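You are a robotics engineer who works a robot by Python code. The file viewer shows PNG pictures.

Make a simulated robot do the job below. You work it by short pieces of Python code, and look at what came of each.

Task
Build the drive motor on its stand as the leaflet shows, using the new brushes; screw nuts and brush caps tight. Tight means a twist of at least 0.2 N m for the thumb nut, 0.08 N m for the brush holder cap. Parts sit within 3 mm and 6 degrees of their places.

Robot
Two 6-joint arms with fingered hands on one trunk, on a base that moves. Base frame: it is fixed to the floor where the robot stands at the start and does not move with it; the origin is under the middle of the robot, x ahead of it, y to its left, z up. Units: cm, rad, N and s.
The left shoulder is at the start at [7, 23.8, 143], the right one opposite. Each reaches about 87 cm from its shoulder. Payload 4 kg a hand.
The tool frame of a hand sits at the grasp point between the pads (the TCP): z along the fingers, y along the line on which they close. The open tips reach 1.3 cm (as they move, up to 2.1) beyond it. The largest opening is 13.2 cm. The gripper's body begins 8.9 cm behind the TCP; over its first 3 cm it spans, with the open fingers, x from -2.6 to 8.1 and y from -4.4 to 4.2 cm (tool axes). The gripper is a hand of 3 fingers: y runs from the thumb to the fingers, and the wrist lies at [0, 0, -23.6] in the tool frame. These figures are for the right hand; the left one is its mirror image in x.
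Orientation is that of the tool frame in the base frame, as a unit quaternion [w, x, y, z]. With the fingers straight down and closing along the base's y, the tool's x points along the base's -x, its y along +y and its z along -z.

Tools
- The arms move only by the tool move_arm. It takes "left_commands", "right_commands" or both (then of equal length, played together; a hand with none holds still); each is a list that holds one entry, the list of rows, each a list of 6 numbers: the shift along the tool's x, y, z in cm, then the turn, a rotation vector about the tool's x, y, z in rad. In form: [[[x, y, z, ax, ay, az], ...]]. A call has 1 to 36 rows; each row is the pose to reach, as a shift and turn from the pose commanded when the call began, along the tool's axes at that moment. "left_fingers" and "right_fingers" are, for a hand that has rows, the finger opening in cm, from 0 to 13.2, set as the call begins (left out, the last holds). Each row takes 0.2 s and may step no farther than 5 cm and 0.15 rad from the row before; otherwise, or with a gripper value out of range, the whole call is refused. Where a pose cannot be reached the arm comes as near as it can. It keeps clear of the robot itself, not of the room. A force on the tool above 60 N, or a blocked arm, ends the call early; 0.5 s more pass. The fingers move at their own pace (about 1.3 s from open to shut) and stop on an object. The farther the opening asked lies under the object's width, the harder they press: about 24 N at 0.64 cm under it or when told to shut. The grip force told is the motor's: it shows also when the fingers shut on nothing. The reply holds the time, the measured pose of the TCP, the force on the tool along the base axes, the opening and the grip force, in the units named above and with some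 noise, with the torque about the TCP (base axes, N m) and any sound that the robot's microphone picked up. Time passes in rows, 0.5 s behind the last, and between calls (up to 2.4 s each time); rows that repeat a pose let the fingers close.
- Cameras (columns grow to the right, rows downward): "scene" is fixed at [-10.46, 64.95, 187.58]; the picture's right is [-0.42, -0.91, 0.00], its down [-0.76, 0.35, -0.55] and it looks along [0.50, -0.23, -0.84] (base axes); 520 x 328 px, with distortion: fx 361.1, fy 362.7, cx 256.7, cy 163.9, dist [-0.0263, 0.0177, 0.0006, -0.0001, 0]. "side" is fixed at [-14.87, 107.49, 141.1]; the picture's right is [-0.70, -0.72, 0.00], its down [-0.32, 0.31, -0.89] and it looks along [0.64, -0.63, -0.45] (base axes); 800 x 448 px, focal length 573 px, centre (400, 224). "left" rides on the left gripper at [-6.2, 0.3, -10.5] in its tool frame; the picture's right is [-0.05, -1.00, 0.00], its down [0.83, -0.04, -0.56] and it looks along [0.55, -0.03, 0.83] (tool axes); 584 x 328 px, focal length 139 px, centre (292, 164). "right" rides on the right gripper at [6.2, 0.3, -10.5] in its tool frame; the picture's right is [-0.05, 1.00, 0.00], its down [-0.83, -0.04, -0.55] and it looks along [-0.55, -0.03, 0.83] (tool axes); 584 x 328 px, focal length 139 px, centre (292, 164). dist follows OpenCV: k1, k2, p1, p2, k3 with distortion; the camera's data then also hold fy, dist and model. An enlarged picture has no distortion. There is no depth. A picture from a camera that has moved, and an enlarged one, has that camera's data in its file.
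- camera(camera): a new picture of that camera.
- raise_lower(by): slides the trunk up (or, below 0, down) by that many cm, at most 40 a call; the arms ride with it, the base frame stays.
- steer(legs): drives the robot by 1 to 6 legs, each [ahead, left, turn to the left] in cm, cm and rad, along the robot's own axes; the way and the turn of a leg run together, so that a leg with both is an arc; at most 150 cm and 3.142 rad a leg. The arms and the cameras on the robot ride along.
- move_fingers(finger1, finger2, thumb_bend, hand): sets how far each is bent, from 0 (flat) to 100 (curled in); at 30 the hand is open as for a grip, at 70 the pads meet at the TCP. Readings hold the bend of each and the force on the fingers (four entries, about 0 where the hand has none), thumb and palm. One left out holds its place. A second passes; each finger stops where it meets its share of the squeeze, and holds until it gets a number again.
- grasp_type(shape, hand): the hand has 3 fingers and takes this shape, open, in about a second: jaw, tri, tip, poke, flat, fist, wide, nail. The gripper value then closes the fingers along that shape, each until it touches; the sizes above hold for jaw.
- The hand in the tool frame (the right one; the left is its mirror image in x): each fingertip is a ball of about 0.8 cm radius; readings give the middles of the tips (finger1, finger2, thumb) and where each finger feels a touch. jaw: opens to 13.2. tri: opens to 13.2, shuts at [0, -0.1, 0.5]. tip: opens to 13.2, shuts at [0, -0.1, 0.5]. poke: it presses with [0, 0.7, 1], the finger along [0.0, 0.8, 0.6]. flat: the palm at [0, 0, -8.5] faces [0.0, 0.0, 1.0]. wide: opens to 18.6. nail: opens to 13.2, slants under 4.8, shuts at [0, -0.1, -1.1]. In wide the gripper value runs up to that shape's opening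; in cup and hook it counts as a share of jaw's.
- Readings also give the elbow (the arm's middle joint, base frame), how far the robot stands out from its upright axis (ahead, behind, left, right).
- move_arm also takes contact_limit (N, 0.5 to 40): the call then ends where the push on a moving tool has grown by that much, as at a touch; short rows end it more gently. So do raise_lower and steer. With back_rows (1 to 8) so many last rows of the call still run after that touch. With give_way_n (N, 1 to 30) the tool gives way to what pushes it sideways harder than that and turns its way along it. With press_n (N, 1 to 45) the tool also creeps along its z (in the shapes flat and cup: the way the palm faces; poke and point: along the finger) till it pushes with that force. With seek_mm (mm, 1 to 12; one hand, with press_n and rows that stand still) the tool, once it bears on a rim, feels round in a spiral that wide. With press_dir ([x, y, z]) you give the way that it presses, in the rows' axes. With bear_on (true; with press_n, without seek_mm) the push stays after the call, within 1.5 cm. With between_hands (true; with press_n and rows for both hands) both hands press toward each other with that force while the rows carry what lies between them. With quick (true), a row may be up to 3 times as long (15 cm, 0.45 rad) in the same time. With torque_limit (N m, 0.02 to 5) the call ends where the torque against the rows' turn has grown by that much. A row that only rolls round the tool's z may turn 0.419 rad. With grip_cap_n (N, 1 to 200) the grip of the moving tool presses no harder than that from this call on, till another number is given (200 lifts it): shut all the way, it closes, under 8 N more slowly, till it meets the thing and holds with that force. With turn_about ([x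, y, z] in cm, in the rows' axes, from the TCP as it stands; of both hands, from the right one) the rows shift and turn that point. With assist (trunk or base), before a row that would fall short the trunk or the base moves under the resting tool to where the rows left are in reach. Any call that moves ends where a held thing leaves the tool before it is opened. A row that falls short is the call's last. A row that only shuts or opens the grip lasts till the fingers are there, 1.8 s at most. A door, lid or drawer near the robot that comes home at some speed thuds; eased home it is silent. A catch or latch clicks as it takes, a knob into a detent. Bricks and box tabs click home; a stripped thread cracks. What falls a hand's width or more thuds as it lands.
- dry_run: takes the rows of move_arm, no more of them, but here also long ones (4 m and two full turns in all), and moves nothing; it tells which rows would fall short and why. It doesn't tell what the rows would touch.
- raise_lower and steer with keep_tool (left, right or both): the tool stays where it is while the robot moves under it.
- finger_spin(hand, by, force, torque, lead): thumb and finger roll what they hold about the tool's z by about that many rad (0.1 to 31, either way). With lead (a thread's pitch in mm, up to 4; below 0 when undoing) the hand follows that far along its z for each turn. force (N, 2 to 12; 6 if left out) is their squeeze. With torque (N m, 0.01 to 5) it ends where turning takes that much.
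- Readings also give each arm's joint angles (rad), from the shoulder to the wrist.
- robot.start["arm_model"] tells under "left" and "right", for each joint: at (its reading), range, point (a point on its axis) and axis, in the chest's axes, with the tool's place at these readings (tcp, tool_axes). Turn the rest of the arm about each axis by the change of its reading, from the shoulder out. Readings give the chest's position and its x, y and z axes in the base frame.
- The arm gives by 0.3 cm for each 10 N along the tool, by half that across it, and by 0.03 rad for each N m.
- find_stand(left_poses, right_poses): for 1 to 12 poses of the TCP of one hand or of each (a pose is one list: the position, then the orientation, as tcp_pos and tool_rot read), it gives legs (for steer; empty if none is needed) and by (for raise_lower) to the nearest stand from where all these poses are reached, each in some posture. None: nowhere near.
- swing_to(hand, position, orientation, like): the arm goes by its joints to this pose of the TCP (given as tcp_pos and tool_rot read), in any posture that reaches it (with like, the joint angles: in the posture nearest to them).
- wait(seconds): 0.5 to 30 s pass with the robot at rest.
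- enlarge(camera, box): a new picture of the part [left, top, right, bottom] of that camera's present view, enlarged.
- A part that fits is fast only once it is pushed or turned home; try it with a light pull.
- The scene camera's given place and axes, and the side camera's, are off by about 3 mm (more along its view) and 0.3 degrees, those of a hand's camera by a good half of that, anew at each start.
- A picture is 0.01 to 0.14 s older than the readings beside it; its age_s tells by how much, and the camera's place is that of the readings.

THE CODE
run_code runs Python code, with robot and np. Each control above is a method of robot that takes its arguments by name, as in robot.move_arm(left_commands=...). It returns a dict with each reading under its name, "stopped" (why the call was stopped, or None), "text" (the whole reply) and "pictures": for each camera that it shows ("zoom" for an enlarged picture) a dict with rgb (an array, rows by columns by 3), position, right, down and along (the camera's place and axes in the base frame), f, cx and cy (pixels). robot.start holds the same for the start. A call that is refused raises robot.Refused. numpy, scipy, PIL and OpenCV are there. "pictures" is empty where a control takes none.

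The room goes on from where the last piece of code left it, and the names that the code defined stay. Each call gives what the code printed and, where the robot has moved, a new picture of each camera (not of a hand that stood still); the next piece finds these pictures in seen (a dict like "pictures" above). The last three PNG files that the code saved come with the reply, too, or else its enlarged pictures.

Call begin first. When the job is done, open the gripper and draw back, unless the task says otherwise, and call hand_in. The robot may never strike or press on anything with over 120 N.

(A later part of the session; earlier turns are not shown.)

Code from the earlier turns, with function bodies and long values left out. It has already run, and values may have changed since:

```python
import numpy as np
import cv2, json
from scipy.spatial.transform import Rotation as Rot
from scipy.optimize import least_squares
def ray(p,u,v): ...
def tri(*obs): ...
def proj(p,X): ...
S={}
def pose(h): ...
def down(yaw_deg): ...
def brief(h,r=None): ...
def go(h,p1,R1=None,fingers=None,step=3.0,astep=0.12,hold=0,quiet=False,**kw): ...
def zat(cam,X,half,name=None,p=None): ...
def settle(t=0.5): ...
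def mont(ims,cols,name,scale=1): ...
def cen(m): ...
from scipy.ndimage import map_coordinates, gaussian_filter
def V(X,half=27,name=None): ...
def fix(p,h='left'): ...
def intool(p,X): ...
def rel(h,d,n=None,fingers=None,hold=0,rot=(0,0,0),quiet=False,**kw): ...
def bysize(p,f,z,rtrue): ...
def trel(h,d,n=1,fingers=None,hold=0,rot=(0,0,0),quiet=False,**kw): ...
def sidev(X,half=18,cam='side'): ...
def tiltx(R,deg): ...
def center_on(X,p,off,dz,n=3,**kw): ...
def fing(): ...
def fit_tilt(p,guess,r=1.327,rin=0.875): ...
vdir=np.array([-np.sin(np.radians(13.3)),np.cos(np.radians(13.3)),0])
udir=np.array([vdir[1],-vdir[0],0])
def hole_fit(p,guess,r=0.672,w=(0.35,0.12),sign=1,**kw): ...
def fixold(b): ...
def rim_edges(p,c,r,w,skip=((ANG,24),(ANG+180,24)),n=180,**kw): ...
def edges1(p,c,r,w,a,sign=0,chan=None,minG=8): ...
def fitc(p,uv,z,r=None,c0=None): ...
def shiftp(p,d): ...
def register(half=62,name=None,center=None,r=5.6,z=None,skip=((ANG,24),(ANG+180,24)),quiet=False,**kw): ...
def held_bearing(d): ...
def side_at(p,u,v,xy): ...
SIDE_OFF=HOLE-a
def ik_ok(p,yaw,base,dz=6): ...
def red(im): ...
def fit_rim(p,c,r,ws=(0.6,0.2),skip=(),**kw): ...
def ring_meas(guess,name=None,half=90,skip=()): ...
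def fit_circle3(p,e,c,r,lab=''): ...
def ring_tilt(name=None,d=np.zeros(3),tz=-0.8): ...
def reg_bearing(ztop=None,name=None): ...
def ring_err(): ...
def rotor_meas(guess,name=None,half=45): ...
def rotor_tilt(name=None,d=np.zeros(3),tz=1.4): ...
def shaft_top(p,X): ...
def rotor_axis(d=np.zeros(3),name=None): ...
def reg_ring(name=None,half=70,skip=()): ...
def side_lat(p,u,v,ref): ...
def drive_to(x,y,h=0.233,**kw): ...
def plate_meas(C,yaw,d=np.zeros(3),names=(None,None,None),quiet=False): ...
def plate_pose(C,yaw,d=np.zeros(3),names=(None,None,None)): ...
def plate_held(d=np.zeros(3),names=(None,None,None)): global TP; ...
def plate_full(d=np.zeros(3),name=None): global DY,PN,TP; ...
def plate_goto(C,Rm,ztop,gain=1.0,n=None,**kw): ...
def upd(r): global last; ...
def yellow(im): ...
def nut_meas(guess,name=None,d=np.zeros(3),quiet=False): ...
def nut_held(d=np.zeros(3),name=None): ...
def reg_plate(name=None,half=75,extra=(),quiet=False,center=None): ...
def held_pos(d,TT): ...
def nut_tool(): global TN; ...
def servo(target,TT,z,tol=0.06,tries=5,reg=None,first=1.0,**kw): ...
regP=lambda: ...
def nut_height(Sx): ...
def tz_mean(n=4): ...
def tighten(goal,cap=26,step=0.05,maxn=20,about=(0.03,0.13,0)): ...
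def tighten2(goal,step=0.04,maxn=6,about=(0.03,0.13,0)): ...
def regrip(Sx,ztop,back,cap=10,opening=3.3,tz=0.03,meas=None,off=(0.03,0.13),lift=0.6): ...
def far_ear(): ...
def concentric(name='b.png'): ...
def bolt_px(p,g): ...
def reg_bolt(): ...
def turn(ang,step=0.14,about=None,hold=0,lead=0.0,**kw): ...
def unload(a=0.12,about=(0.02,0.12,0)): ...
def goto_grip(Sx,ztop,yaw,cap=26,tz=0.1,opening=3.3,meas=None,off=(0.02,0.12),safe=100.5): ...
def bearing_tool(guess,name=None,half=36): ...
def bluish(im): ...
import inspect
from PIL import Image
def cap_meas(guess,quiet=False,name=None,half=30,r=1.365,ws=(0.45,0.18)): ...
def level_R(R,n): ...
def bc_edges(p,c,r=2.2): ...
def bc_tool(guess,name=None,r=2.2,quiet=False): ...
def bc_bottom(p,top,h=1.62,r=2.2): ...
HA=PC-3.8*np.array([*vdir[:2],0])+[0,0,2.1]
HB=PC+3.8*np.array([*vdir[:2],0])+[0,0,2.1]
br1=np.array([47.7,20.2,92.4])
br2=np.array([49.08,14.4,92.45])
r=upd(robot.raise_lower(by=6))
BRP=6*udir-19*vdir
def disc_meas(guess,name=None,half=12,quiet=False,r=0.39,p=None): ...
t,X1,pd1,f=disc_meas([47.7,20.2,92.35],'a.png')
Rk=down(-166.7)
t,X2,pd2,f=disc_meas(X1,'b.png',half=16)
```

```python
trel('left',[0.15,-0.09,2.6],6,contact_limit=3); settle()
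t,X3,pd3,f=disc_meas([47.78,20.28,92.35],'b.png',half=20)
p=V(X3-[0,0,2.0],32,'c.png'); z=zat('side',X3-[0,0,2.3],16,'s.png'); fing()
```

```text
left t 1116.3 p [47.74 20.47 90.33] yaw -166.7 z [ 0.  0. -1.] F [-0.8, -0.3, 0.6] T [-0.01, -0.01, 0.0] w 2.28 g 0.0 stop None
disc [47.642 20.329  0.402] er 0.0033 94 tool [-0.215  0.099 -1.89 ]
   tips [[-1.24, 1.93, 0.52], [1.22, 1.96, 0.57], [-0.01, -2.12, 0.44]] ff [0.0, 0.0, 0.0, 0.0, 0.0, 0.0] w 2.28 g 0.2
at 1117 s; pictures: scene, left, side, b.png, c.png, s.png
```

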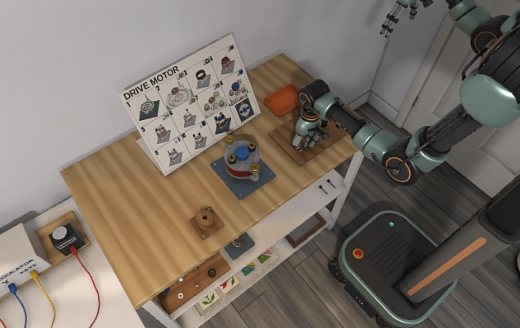

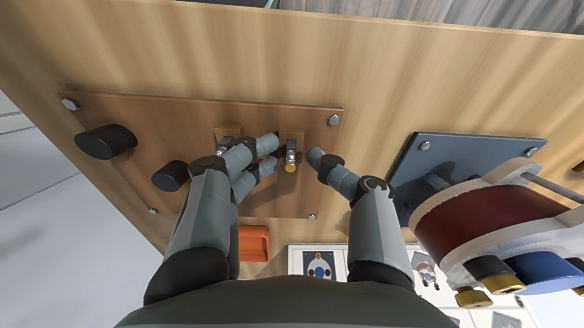

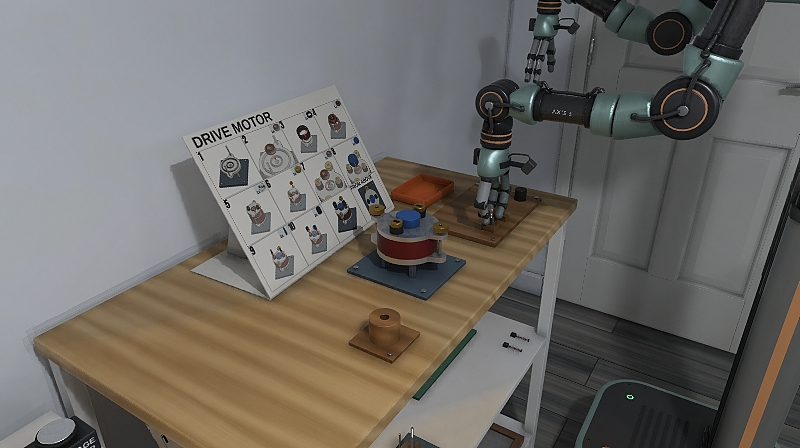

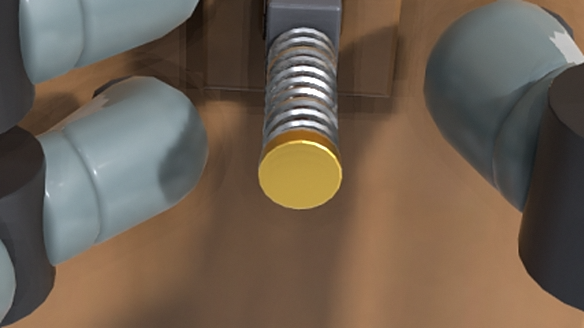

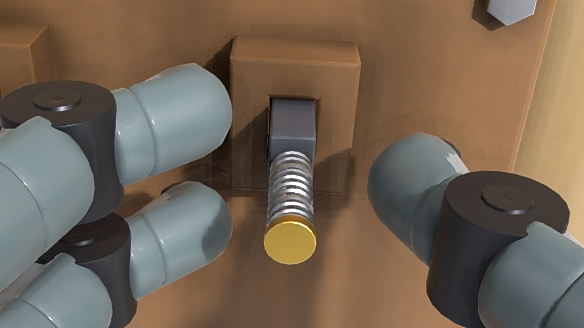

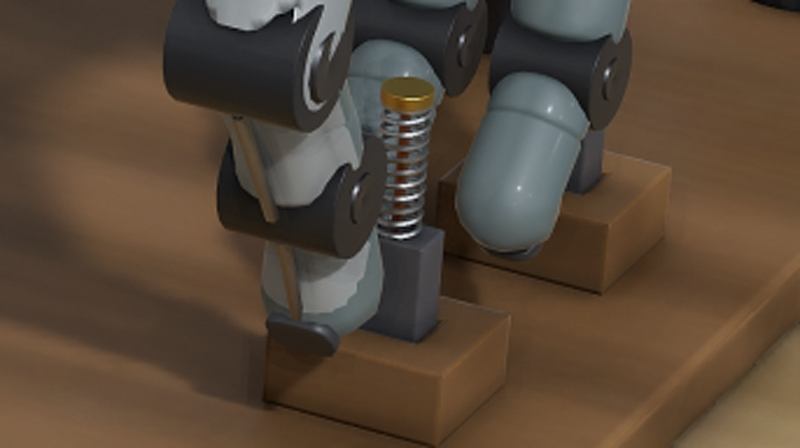

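```python
def on_tool_x(p,u,v,x):
    o,d=ray(p,u,v); o=intool(p,o); d=p['R'].T@d; return o+d*(x-o[0])/d[0]
for uv in [(271,137),(315,138),(273,98),(315,100)]:
    print(uv,on_tool_x(p,*uv,-0.215-0.6))
def overlay(p,segs,name,scale=2):
    im=cv2.resize(p['rgb'],None,fx=scale,fy=scale,interpolation=cv2.INTER_CUBIC).copy()
    for a,b in segs:
        uv=proj(p,np.array([a,b]))*scale
        cv2.line(im,tuple(np.round(uv[0]*8).astype(int)),tuple(np.round(uv[1]*8).astype(int)),(0,255,0),1,cv2.LINE_AA,3)
    Image.fromarray(im).save(name)
def box_segs(p,c,Rb,hx,hy,z0,z1):
    """c top centre in tool frame; Rb in tool frame"""
    K=lambda x,y,z: p['tcp']+p['R']@(np.array(c)+Rb@np.array([x,y,z]))
    cs=[(-hx,-hy),(hx,-hy),(hx,hy),(-hx,hy)]; S_=[]
    for i in range(4):
        a,b=cs[i],cs[(i+1)%4]
        S_+= [(K(*a,z0),K(*b,z0)),(K(*a,z1),K(*b,z1)),(K(*a,z0),K(*a,z1))]
    return S_
overlay(p,box_segs(p,[-0.215,0.099,0.41],np.eye(3),0.6,0.4,0,1.45),'o.png')
```

```text
(271, 137) [-0.815  0.48   0.313]
(315, 138) [-0.815 -0.269  0.362]
(273, 98) [-0.815  0.495  1.926]
(315, 100) [-0.815 -0.298  1.938]
at 1117 s; pictures: o.png
```

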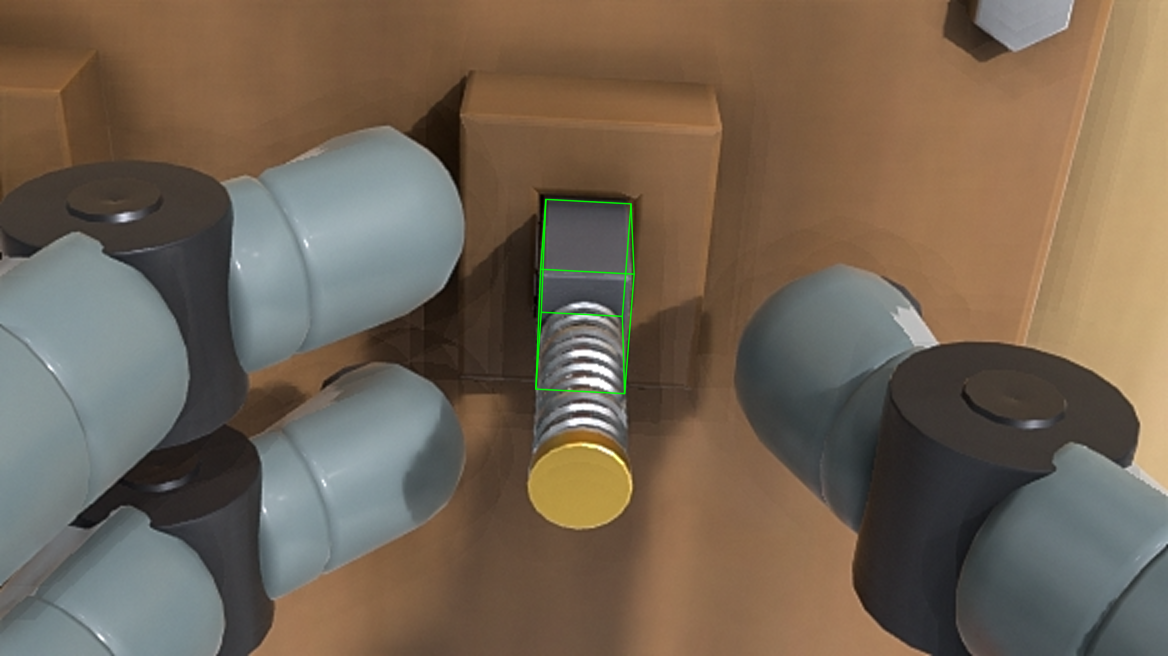

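```python
RD=0.402
def brush_top(guess,name=None,quiet=False):
    t,X,p,f=disc_meas(guess,name,half=20,quiet=True,r=RD); Xs=bysize(p,f,X[2],RD)
    if not quiet: print('disc at z',t,'r',round(f[2],4),'bysize',intool(p,Xs),Xs)
    return t,X,p
want=np.array([0.0,0.11,-2.24])
for i in range(5):
    t,X,p=brush_top([47.7,20.3,92.33]); e=t-want; print(e)
    if abs(e[0])<0.07 and abs(e[1])<0.08 and abs(e[2])<0.07: break
    trel('left',e*(1 if i==0 else 0.7),2,quiet=True,contact_limit=3); settle()
p=V(X-[0,0,2.0],32); overlay(p,box_segs(p,t+[0,0,2.28],np.eye(3),0.6,0.4,0,1.45),'o.png')
z=zat('side',X-[0,0,2.3],16,'s.png')
```

```text
disc at z [-0.194  0.102 -1.87 ] r 0.4006 bysize [-0.173  0.101 -1.84 ] [47.684 20.336 92.3  ]
[-0.194 -0.008  0.37 ]
disc at z [ 0.008  0.157 -2.224] r 0.4029 bysize [-0.006  0.158 -2.243] [47.679 20.284 92.348]
[0.008 0.047 0.016]
at 1118 s; pictures: scene, left, side, o.png, s.png
```

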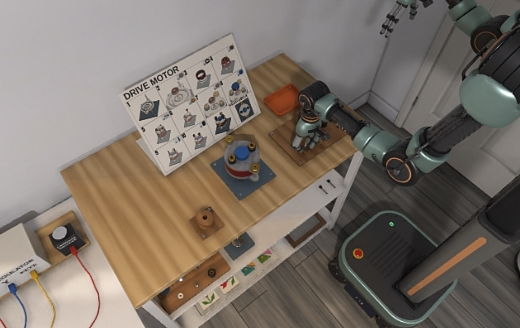

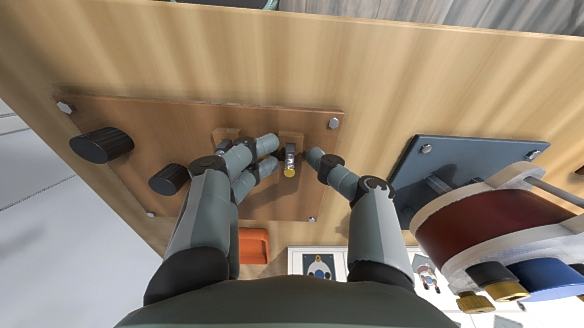

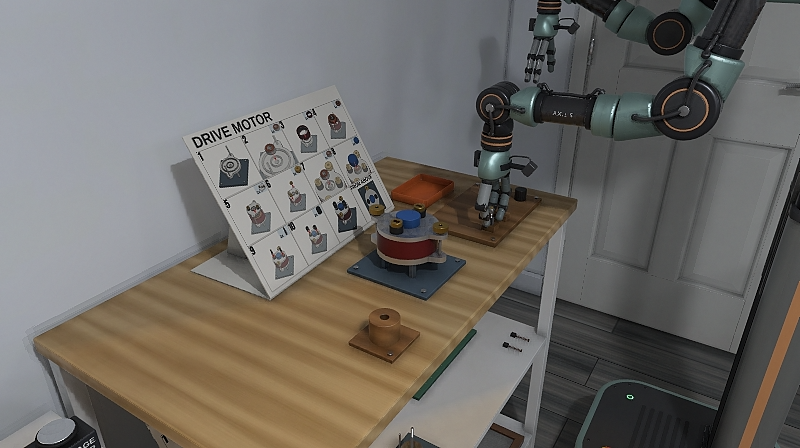

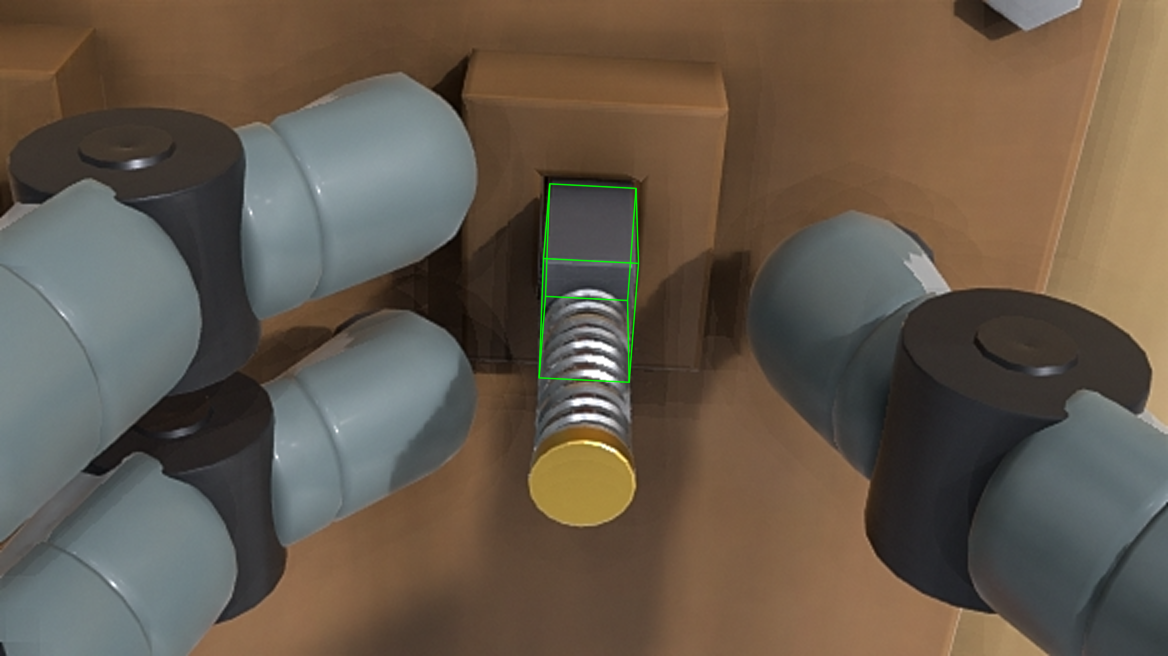

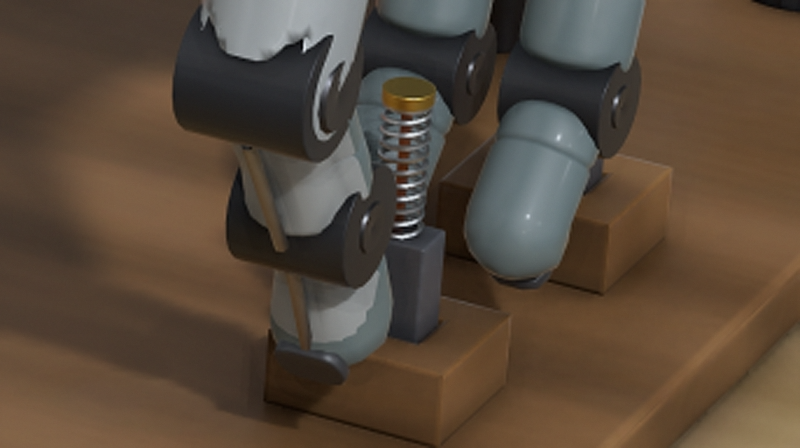

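```python
trel('left',[0,0,0],1,fingers=0,hold=9,grip_cap_n=6); settle(); fing()
t,X,p=brush_top([47.7,20.3,92.33])
p=V(X-[0,0,2.0],32); overlay(p,box_segs(p,t+[0,0,2.28],np.eye(3),0.6,0.4,0,1.45),'o.png')
z=zat('side',X-[0,0,2.3],16,'s.png')
```

```text
left t 1120.9 p [47.7  20.42 90.08] yaw -166.7 z [ 0.    -0.002 -1.   ] F [0.9, 0.0, 0.2] T [-0.02, -0.01, 0.03] w 0.09 g 4.6 stop None
   tips [[-1.2, 0.93, 0.5], [1.16, 0.56, 0.46], [0.01, -0.83, 0.3]] ff [3.4, 1.3, 0.1, 0.0, 3.2, 0.0] w 0.09 g 3.9
disc at z [-0.159  0.173 -2.244] r 0.3923 bysize [-0.007  0.169 -2.04 ] [47.701 20.273 92.126]
at 1121 s; pictures: scene, left, side, o.png, s.png
```

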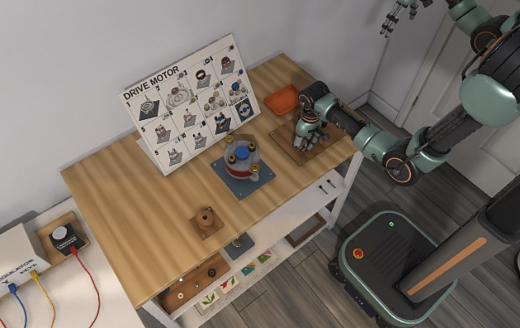

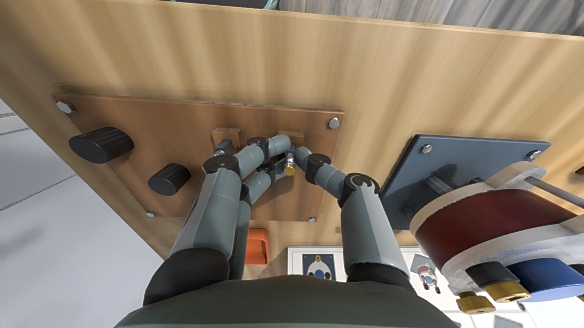

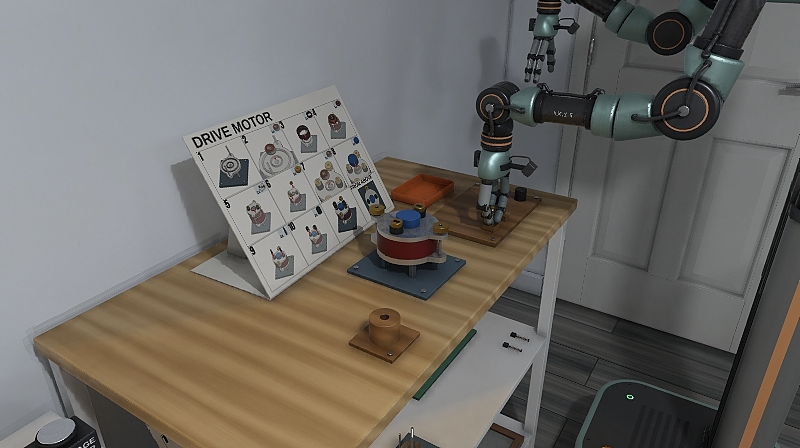

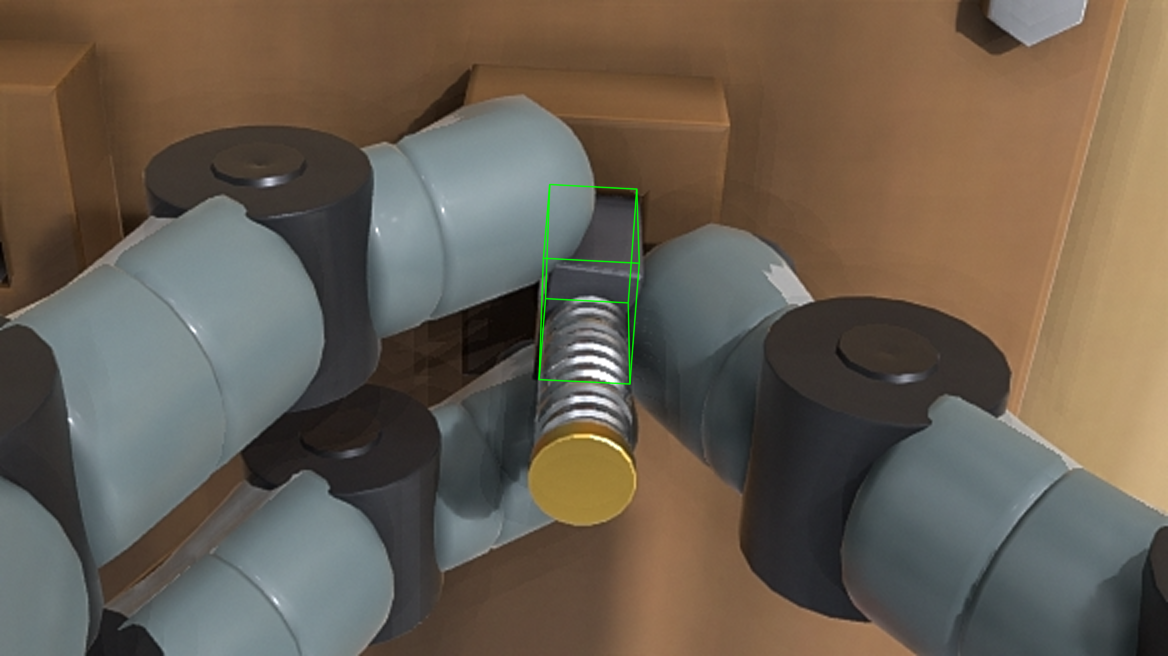

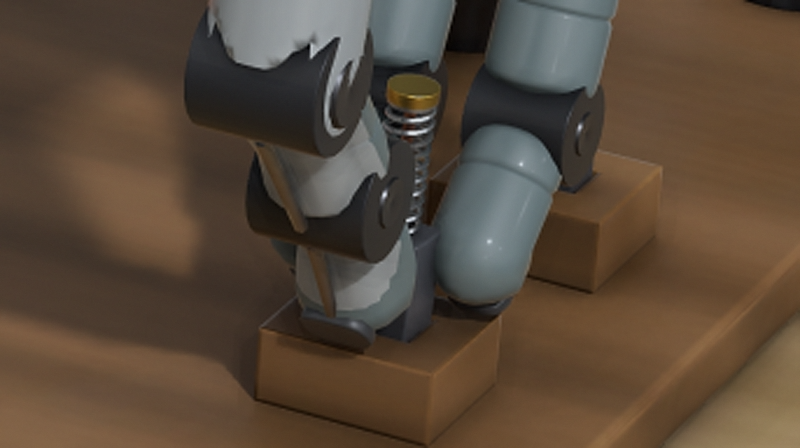

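```python
rel('left',[0,0,0.7],n=4,contact_limit=3); settle(1.0); fing()
P,R=pose('left'); t,X,p=brush_top(P+R@[0,0.15,-2.24],'a.png')
p=V(X-[0,0,2.0],32); overlay(p,box_segs(p,t+[0,0,2.28],np.eye(3),0.6,0.4,0,2.55),'o.png')
z=zat('side',X-[0,0,2.3],16,'s.png')
```

```text
left t 1122.6 p [47.6  20.39 90.64] yaw -166.7 z [ 0.  0. -1.] F [-0.6, 0.0, -1.5] T [0.0, 0.01, 0.02] w 0.09 g 4.5 stop None
   tips [[-1.2, 0.93, 0.5], [1.16, 0.56, 0.46], [0.01, -0.82, 0.46]] ff [4.7, 1.8, 0.0, 0.0, 5.1, 0.1] w 0.0 g 6.1
disc at z [-0.099  0.272 -2.197] r 0.3926 bysize [ 0.05   0.271 -1.998] [47.758 20.189 92.692]
at 1124 s; pictures: scene, left, side, a.png, o.png, s.png
```

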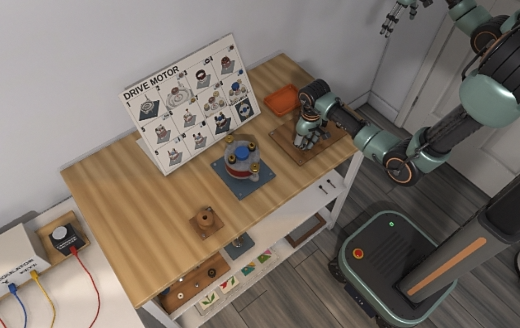

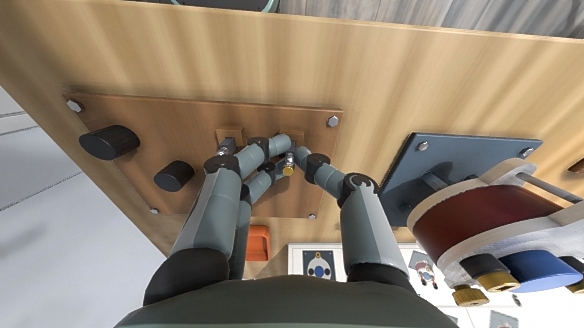

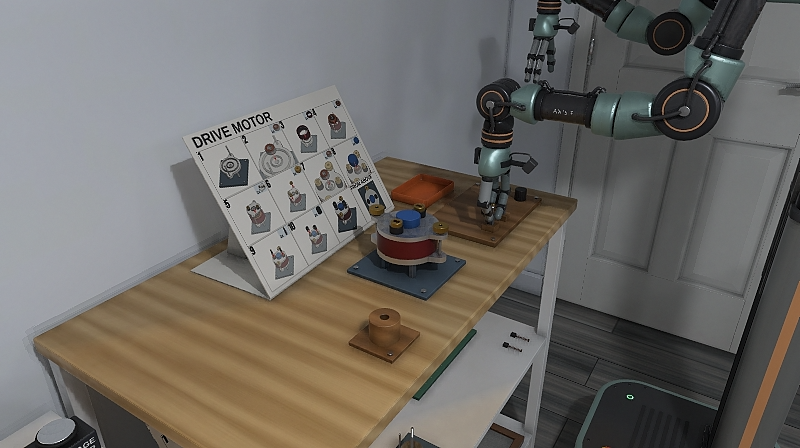

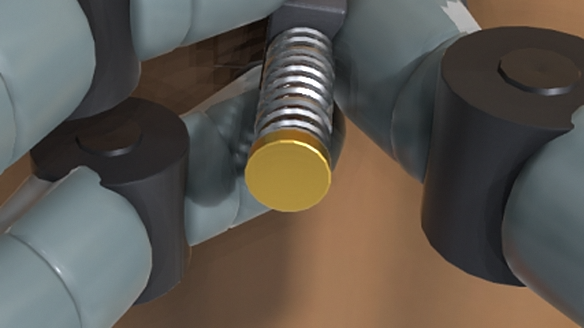

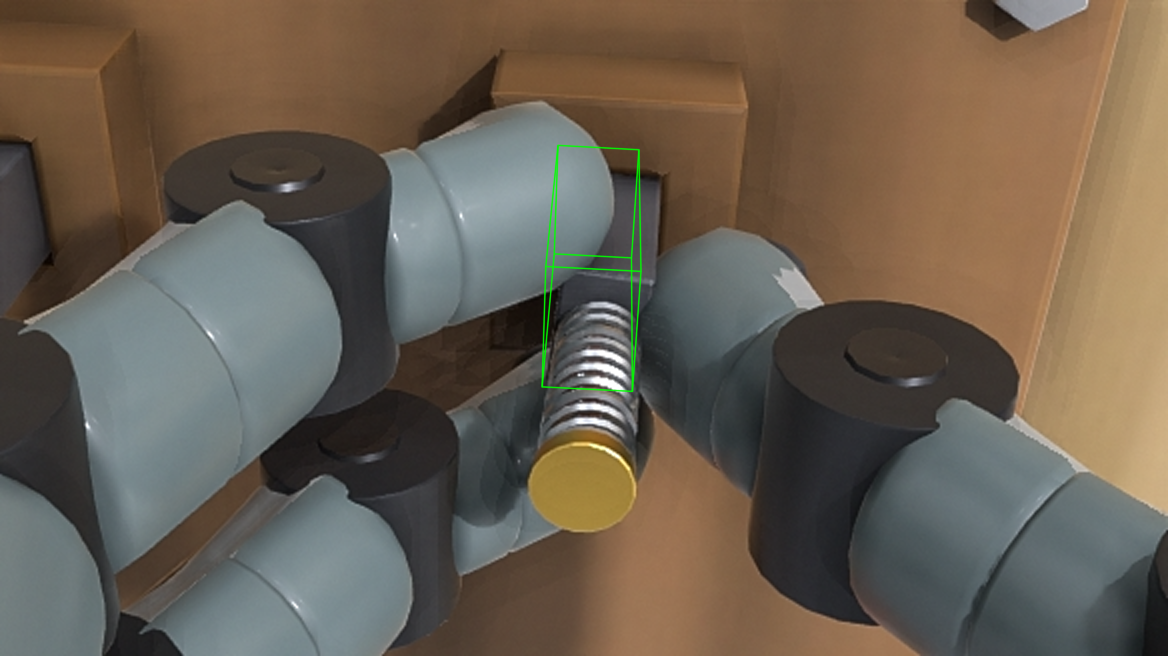

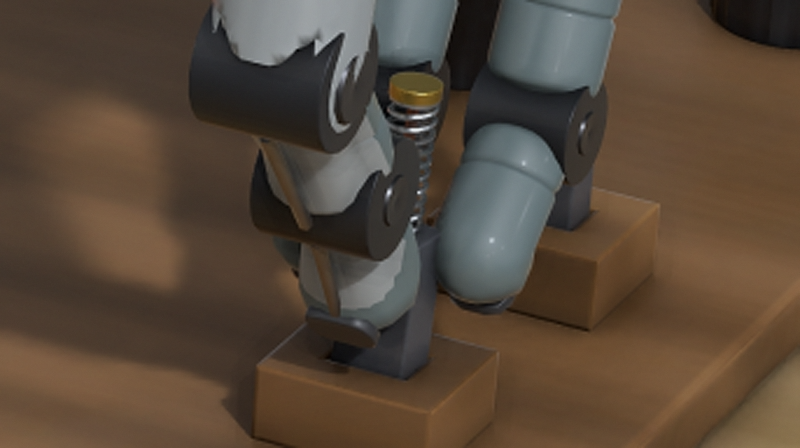

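```python
settle(3.0); fing()
P,R=pose('left'); t,X,p=brush_top(P+R@[0,0.25,-2.2])
pa=V(P+R@[0,0.1,0],24)
rel('left',[0,0,0.75],n=5,contact_limit=3); settle(2.0); fing()
P,R=pose('left'); t,X,p=brush_top(P+R@[0,0.25,-2.2])
p=V(P+R@[0,0.1,0],24); mont([pa['rgb'],p['rgb']],2,'o.png')
z=zat('side',X-[0,0,3.0],16,'s.png')
```

```text
tips [[-1.2, 0.93, 0.5], [1.16, 0.56, 0.46], [0.01, -0.82, 0.46]] ff [4.7, 1.7, 0.0, 0.0, 5.0, 0.0] w 0.0 g 6.2
disc at z [-0.07   0.274 -2.157] r 0.3936 bysize [ 0.064  0.273 -1.978] [47.766 20.19  92.672]
left t 1128.0 p [47.48 20.34 91.54] yaw -166.7 z [ 0.    -0.002 -1.   ] F [-0.2, 0.0, 0.0] T [-0.03, -0.02, -0.02] w 0.0 g 6.2 stop None
   tips [[-1.2, 0.93, 0.5], [1.16, 0.56, 0.46], [0.01, -0.82, 0.46]] ff [5.3, 1.7, 0.0, 0.0, 5.0, 0.0] w 0.0 g 6.3
disc at z [-0.095  0.288 -2.206] r 0.3917 bysize [ 0.069  0.287 -1.987] [47.661 20.049 93.512]
at 1130 s; pictures: scene, left, side, o.png, s.png
```

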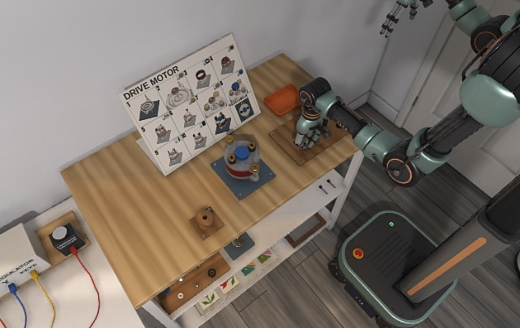

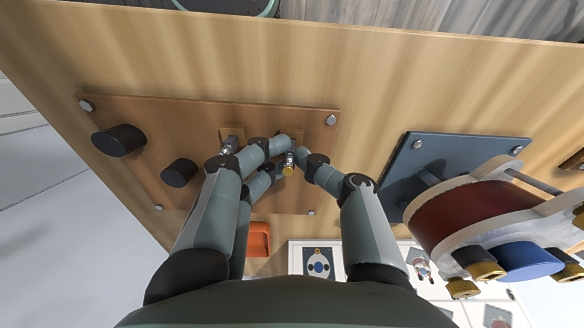

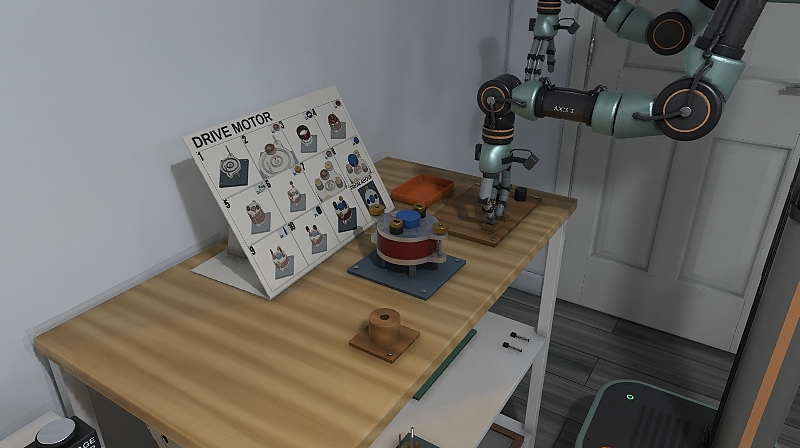

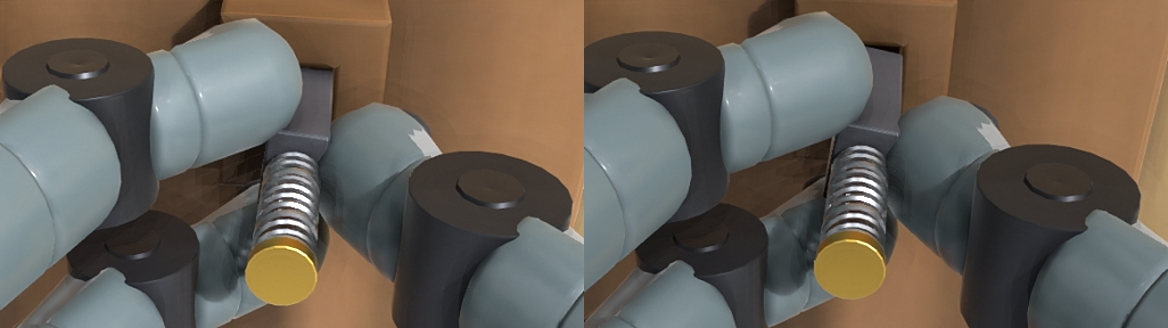

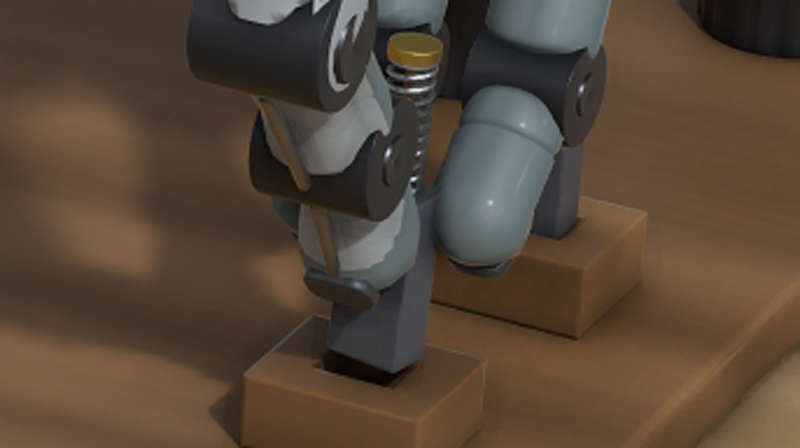

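```python
rel('left',[0,0,5.0],n=6,quiet=True)
go('left',[49.0,24.0,102.0],down(-166.7),step=1.2,quiet=True)
go('left',[HA[0]-0.1,HA[1],102.0],down(-166.7),step=1.2); settle(); fing()
P,R=pose('left'); t,X,p=brush_top(P+R@[0,0.25,-2.2])
p=V(P+R@[0,0.1,0.6],22,'a.png'); d=reg_plate('rp.png')
z=zat('side',P+[0,0,-1.5],22,'s.png')
```

```text
left t 1136.9 p [ 50.54  38.61 102.04] yaw -166.7 z [ 0.001  0.006 -1.   ] F [-0.6, 0.4, -0.7] T [0.0, 0.02, 0.02] w 0.09 g 4.2 stop None
   tips [[-1.23, 0.9, 0.55], [1.16, 0.56, 0.46], [-0.04, -0.92, 0.33]] ff [4.3, 1.6, 0.1, 0.0, 3.7, 0.0] w 0.09 g 4.2
disc at z [-0.004  0.317 -2.166] r 0.4014 bysize [ 0.005  0.317 -2.154] [ 50.599  38.237 104.227]
  regPlate shift [ 0.137 -0.055  0.036] r 5.588 er 0.0057 59
at 1137 s; pictures: scene, left, side, a.png, rp.png, s.png
```

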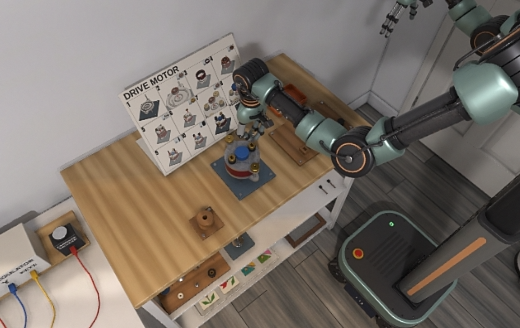

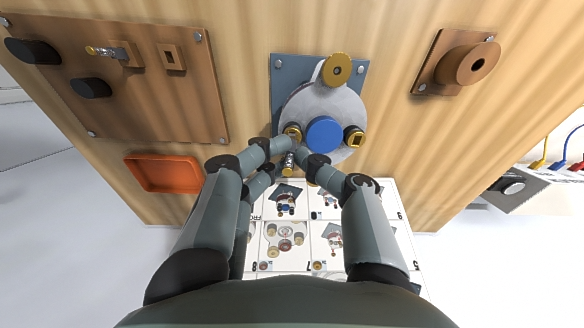

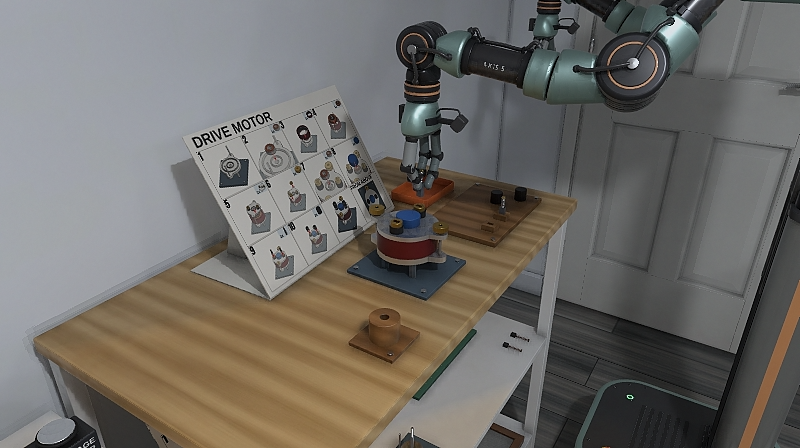

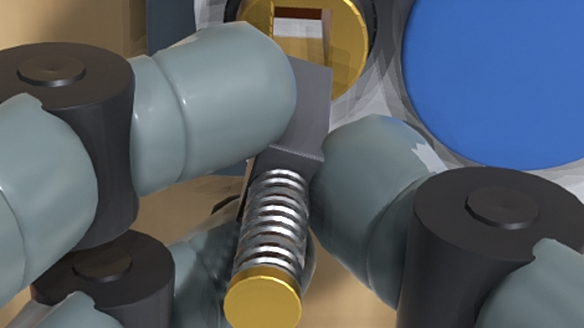

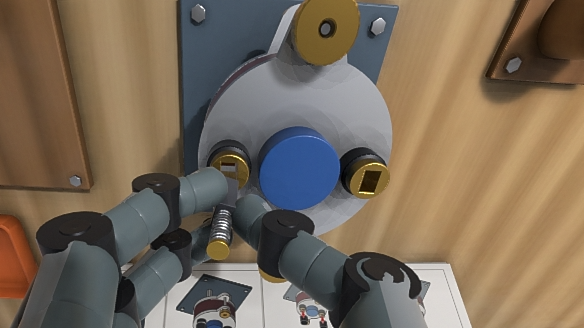

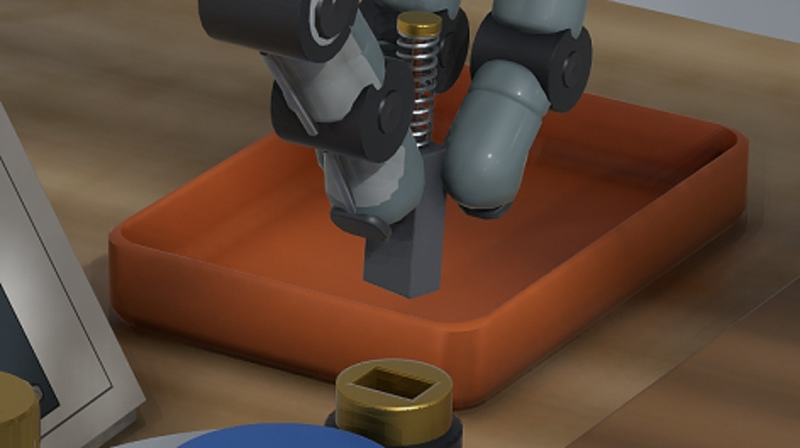

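```python
ph=p; ps=z
print([k for k in ps], SIDE_OFF)
def bpts(x,loc,P0,R0):
    Rb=Rot.from_rotvec(x[3:6]).as_matrix(); return P0+(x[:3]+np.array(loc,float)@Rb.T)@R0.T
def fit_manual(ph,hobs,ps,sobs,x0=(0,0.1,0.1,0,0,0),L=2.55):
    P0,R0=ph['tcp'],ph['R']
    def rs(x):
        out=[]
        Lx=x[8]
        for loc,uv in hobs:
            loc=[loc[0],loc[1],Lx if loc[2]=='L' else loc[2]]; out+=list((proj(ph,bpts(x,[loc],P0,R0))[0]-uv)/1.5)
        for loc,uv in sobs:
            loc=[loc[0],loc[1],Lx if loc[2]=='L' else loc[2]]; out+=list((proj(ps,bpts(x,[loc],P0,R0))[0]+x[6:8]-uv)/1.5)
        out.append((Lx-L)/0.05); out.append((x[2]-0.12)/0.06)
        return np.array(out)
    s=least_squares(rs,np.r_[x0,0,0,L]); print('c',s.x[:3],'rot deg',np.degrees(s.x[3:6]),'off',s.x[6:8],'L',s.x[8],'res',np.round(s.fun*1.5,1)); return s.x
x=fit_manual(ph,[((-.6,.4,0),(268,147)),((-.6,-.4,0),(324,158)),((-.6,-.4,'L'),(333,68)),((0,0,-2.28),(262,305))],
  ps,[((.6,-.4,'L'),(363,282)),((-.6,-.4,'L'),(411,298)),((-.6,.4,'L'),(440,290)),((0,0,-2.28),(419,21))])
def brush_segs(x,P0,R0,L=2.55):
    cs=[(-.6,-.4),(.6,-.4),(.6,.4),(-.6,.4)]; S_=[]; K=lambda *l: bpts(x,[l],P0,R0)[0]
    for i in range(4):
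        a,b=cs[i],cs[(i+1)%4]; S_+=[(K(*a,0),K(*b,0)),(K(*a,L),K(*b,L)),(K(*a,0),K(*a,L))]
    an=np.linspace(0,2*np.pi,17)
    S_+=[(K(.4*np.cos(a),.4*np.sin(a),-2.28),K(.4*np.cos(b),.4*np.sin(b),-2.28)) for a,b in zip(an[:-1],an[1:])]
    return S_
overlay(ph,brush_segs(x,ph['tcp'],ph['R'],x[8]),'o.png')
```

```text
['position', 'right', 'down', 'along', 'f', 'cx', 'cy', 'age_s', 'rgb'] [-0.031 -0.03   0.146]
c [0.058 0.162 0.19 ] rot deg [ 3.823 -0.065 11.582] off [ 6.055 -4.158] L 2.6286501181743476 res [-6.8 -4.6  3.1  2.   2.3  1.9  1.6  1.1 -1.5 -1.1  0.6  1.5  1.7 -0.7 -0.8  0.4  2.4  1.8]
at 1137 s; pictures: o.png
```

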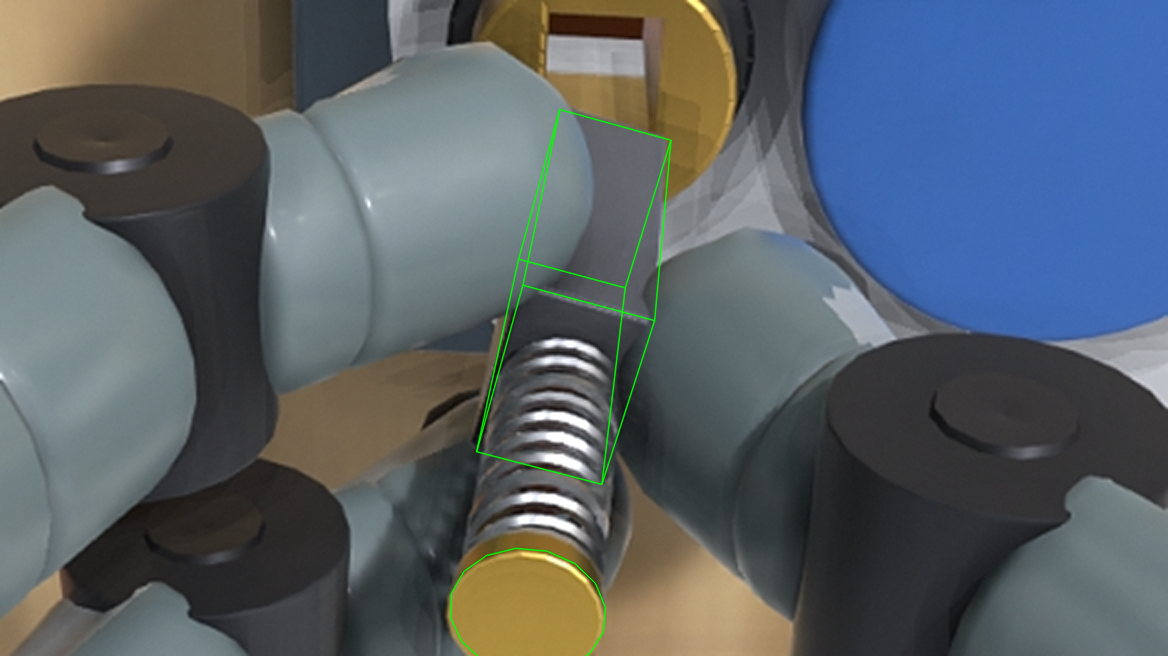

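```python
def seg_edge_pts(p,A,B,t0=0.1,t1=0.9,n=8,w=7,minG=2.0,chan=None,sign=0):
    im=p['rgb'].astype(float)
    if chan is not None: im=chan(im)[...,None]
    a,b=proj(p,np.array([A,B])); t=(b-a)/np.linalg.norm(b-a); nr=np.array([-t[1],t[0]]); out=[]
    ss=np.linspace(-w,w,4*w+1)
    for s in np.linspace(t0,t1,n):
        q=proj(p,np.array(A)+(np.array(B)-np.array(A))*s)[0]; v=0
        for k in (-1.5,0,1.5):
            uv=q+k*t+ss[:,None]*nr
            v=v+np.stack([map_coordinates(im[...,j],[uv[:,1]-.5,uv[:,0]-.5],order=1,mode='nearest') for j in range(im.shape[2])],-1)/3
        v=gaussian_filter(v,(1.5,0),mode='nearest'); dd=np.gradient(v,axis=0)*2
        g=np.linalg.norm(dd,axis=1) if sign==0 else sign*dd.mean(1)
        i=int(np.argmax(g))
        if i<2 or i>len(ss)-3 or g[i]<minG: continue
        lo,hi=max(0,i-4),min(len(ss),i+5); ww=np.clip(g[lo:hi]-0.5*g[i],0,None)
        out.append(q+nr*(ss[lo:hi]*ww).sum()/ww.sum())
    return out
BL=2.6
HE=[((-.6,.4,0),(-.6,-.4,0),0.3,0.85),((-.6,.4,BL),(-.6,-.4,BL),0.45,0.9),((-.6,-.4,0),(-.6,-.4,BL),0.3,0.92)]
SE=[((.6,-.4,0),(.6,-.4,BL),0.78,0.95),((-.6,.4,0),(-.6,.4,BL),0.6,0.95),((-.6,-.4,0),(-.6,-.4,BL),0.55,0.95),((.6,-.4,BL),(-.6,-.4,BL),0.15,0.85),((-.6,-.4,BL),(-.6,.4,BL),0.2,0.8)]
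def disc_pts(p,x,P0,R0,w=0.12,half=True):
    c=bpts(x,[(0,0,-2.28)],P0,R0)[0]; return rim_edges(p,c,0.40,w,(),n=48,sign=-1,chan=yellow,minG=10)
def fit_brush(x0,ph,ps=None,it=3,verbose=True,zprior=(0.12,0.06),SE_=None):
    P0,R0=ph['tcp'],ph['R']; x=np.array(x0[:8],float)
    for k in range(it):
        w=(9,5,4,4)[k]; obs=[]
        for cam,pp,EE in (('h',ph,HE),('s',ps,SE_ or SE)):
            if pp is None: continue
            q=dict(pp)
            if cam=='s': q['cx']=pp['cx']+x[6]; q['cy']=pp['cy']+x[7]
            for A,B,t0,t1 in EE:
                W=bpts(x,[A,B],P0,R0); obs+=[(cam,A,B,uv) for uv in seg_edge_pts(q,W[0],W[1],t0,t1,w=w)]
            obs+=[(cam,None,None,uv) for uv in disc_pts(q,x,P0,R0,w=0.15 if k==0 else 0.08)]
        def rs(x):
            out=[]; q={'h':ph}
            if ps is not None: q['s']=dict(ps); q['s']['cx']=ps['cx']+x[6]; q['s']['cy']=ps['cy']+x[7]
            n=R0@Rot.from_rotvec(x[3:6]).as_matrix()[:,2]; c=bpts(x,[(0,0,-2.28)],P0,R0)[0]
            for cam,A,B,uv in obs:
                pp=q[cam]
                if A is None:
                    o,dd=ray(pp,*uv); s=((c-o)@n)/(dd@n); out.append((np.linalg.norm(o+dd*s-c)-RD)*pp['f']/s*0.6)
                else:
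                    a,b=proj(pp,bpts(x,[A,B],P0,R0)); t=(b-a)/np.linalg.norm(b-a); out.append(t[0]*(uv[1]-a[1])-t[1]*(uv[0]-a[0]))
            out+=[(x[2]-zprior[0])/zprior[1],x[6]*0.01,x[7]*0.01]
            return np.array(out)
        s=least_squares(rs,x,loss='soft_l1',f_scale=0.6); x=s.x
    if verbose: print('brush c',x[:3],'rot',np.degrees(x[3:6]),'off',x[6:8],'res',np.median(np.abs(s.fun)).round(2),len(obs),'tip tool',x[:3]+Rot.from_rotvec(x[3:6]).apply([0,0,BL]))
    return x,obs
xb,obs=fit_brush(x,ph,ps); xh,_=fit_brush(xb,ph,None)
def show_fit(x,ph,ps,obs,name='o.png'):
    ims=[]
    for cam,pp in (('h',ph),('s',ps)):
        if pp is None: continue
        q=dict(pp)
        if cam=='s': q['cx']=pp['cx']+x[6]; q['cy']=pp['cy']+x[7]
        overlay(q,brush_segs(x,ph['tcp'],ph['R'],BL),'tmp.png'); im=np.array(Image.open('tmp.png')); os.remove('tmp.png')
        for c_,A,B,uv in obs:
            if c_==cam: cv2.circle(im,tuple(np.round(uv*2).astype(int)),2,(255,0,0),-1)
        u=int(proj(q,bpts(x,[(0,0,0.5)],ph['tcp'],ph['R']))[0][0]*2); im=im[:,max(0,u-300):u+300]; ims.append(cv2.copyMakeBorder(im,0,896-im.shape[0],0,0,cv2.BORDER_CONSTANT))
    Image.fromarray(np.hstack(ims)).save(name)
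import os
show_fit(xb,ph,ps,obs)
```

```text
brush c [-0.327  0.26  -0.544] rot [ 4.068 -0.019 15.233] off [-15.755  30.737] res 0.82 84 tip tool [-0.304  0.078  2.05 ]
brush c [0.096 0.181 0.222] rot [ 3.494 -1.567 12.417] off [0. 0.] res 0.1 31 tip tool [0.042 0.016 2.816]
at 1137 s; pictures: o.png
```

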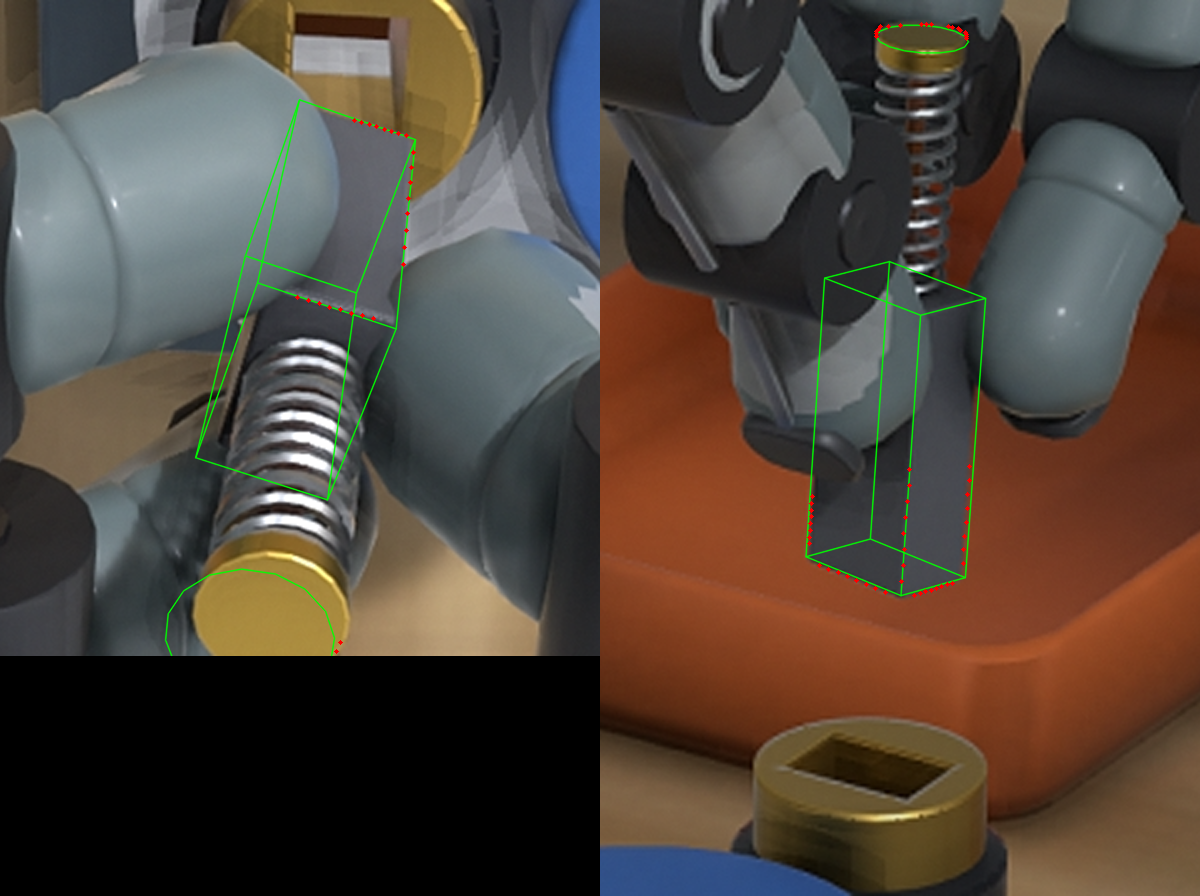

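```python
xb=np.r_[0.06,0.17,0.19,np.radians([3.6,-0.5,12.0]),6,-4]
Rs=down(-166.7)
def tip_tool(x): return x[:3]+Rot.from_rotvec(x[3:6]).apply([0,0,BL])
def aim_brush(x,H,d,dz,**kw):
    Rn=Rs@Rot.from_rotvec(x[3:6]).as_matrix().T
    return go('left',H-d+[0,0,dz]-Rn@tip_tool(x),Rn,**kw)
aim_brush(xb,HA,d,0.8,step=0.5,astep=0.04); settle(); fing()
def look_brush(xb,H):
    P,R=pose('left'); ph=V(P+R@[0,0.1,0.0],30); ps=zat('side',H+[0,0,2.6],19); d=reg_plate(quiet=True); return ph,ps,d
ph,ps,d=look_brush(xb,HA)
xh,obs=fit_brush(xb,ph,None,zprior=(0.17,0.04)); 
xj,obs=fit_brush(np.r_[xh[:6],7,-5],ph,ps,zprior=(0.17,0.04)); show_fit(xj,ph,ps,obs)
```

```text
left t 1138.9 p [ 50.28  38.62 101.23] yaw -154.8 z [ 0.032 -0.062 -0.998] F [0.5, 0.3, -0.3] T [0.0, -0.01, 0.0] w 0.09 g 4.0 stop None
   tips [[-1.23, 0.9, 0.55], [1.16, 0.56, 0.46], [-0.04, -0.92, 0.33]] ff [4.4, 1.6, 0.0, 0.0, 3.7, 0.0] w 0.09 g 4.8
brush c [0.179 0.18  0.388] rot [ 3.6   -1.804 13.325] off [0. 0.] res 0.15 49 tip tool [0.117 0.009 2.981]
brush c [0.042 0.195 0.17 ] rot [ 3.452 -0.573 14.994] off [ 1.408 -2.05 ] res 0.43 99 tip tool [0.037 0.037 2.765]
at 1139 s; pictures: scene, left, side, o.png
```

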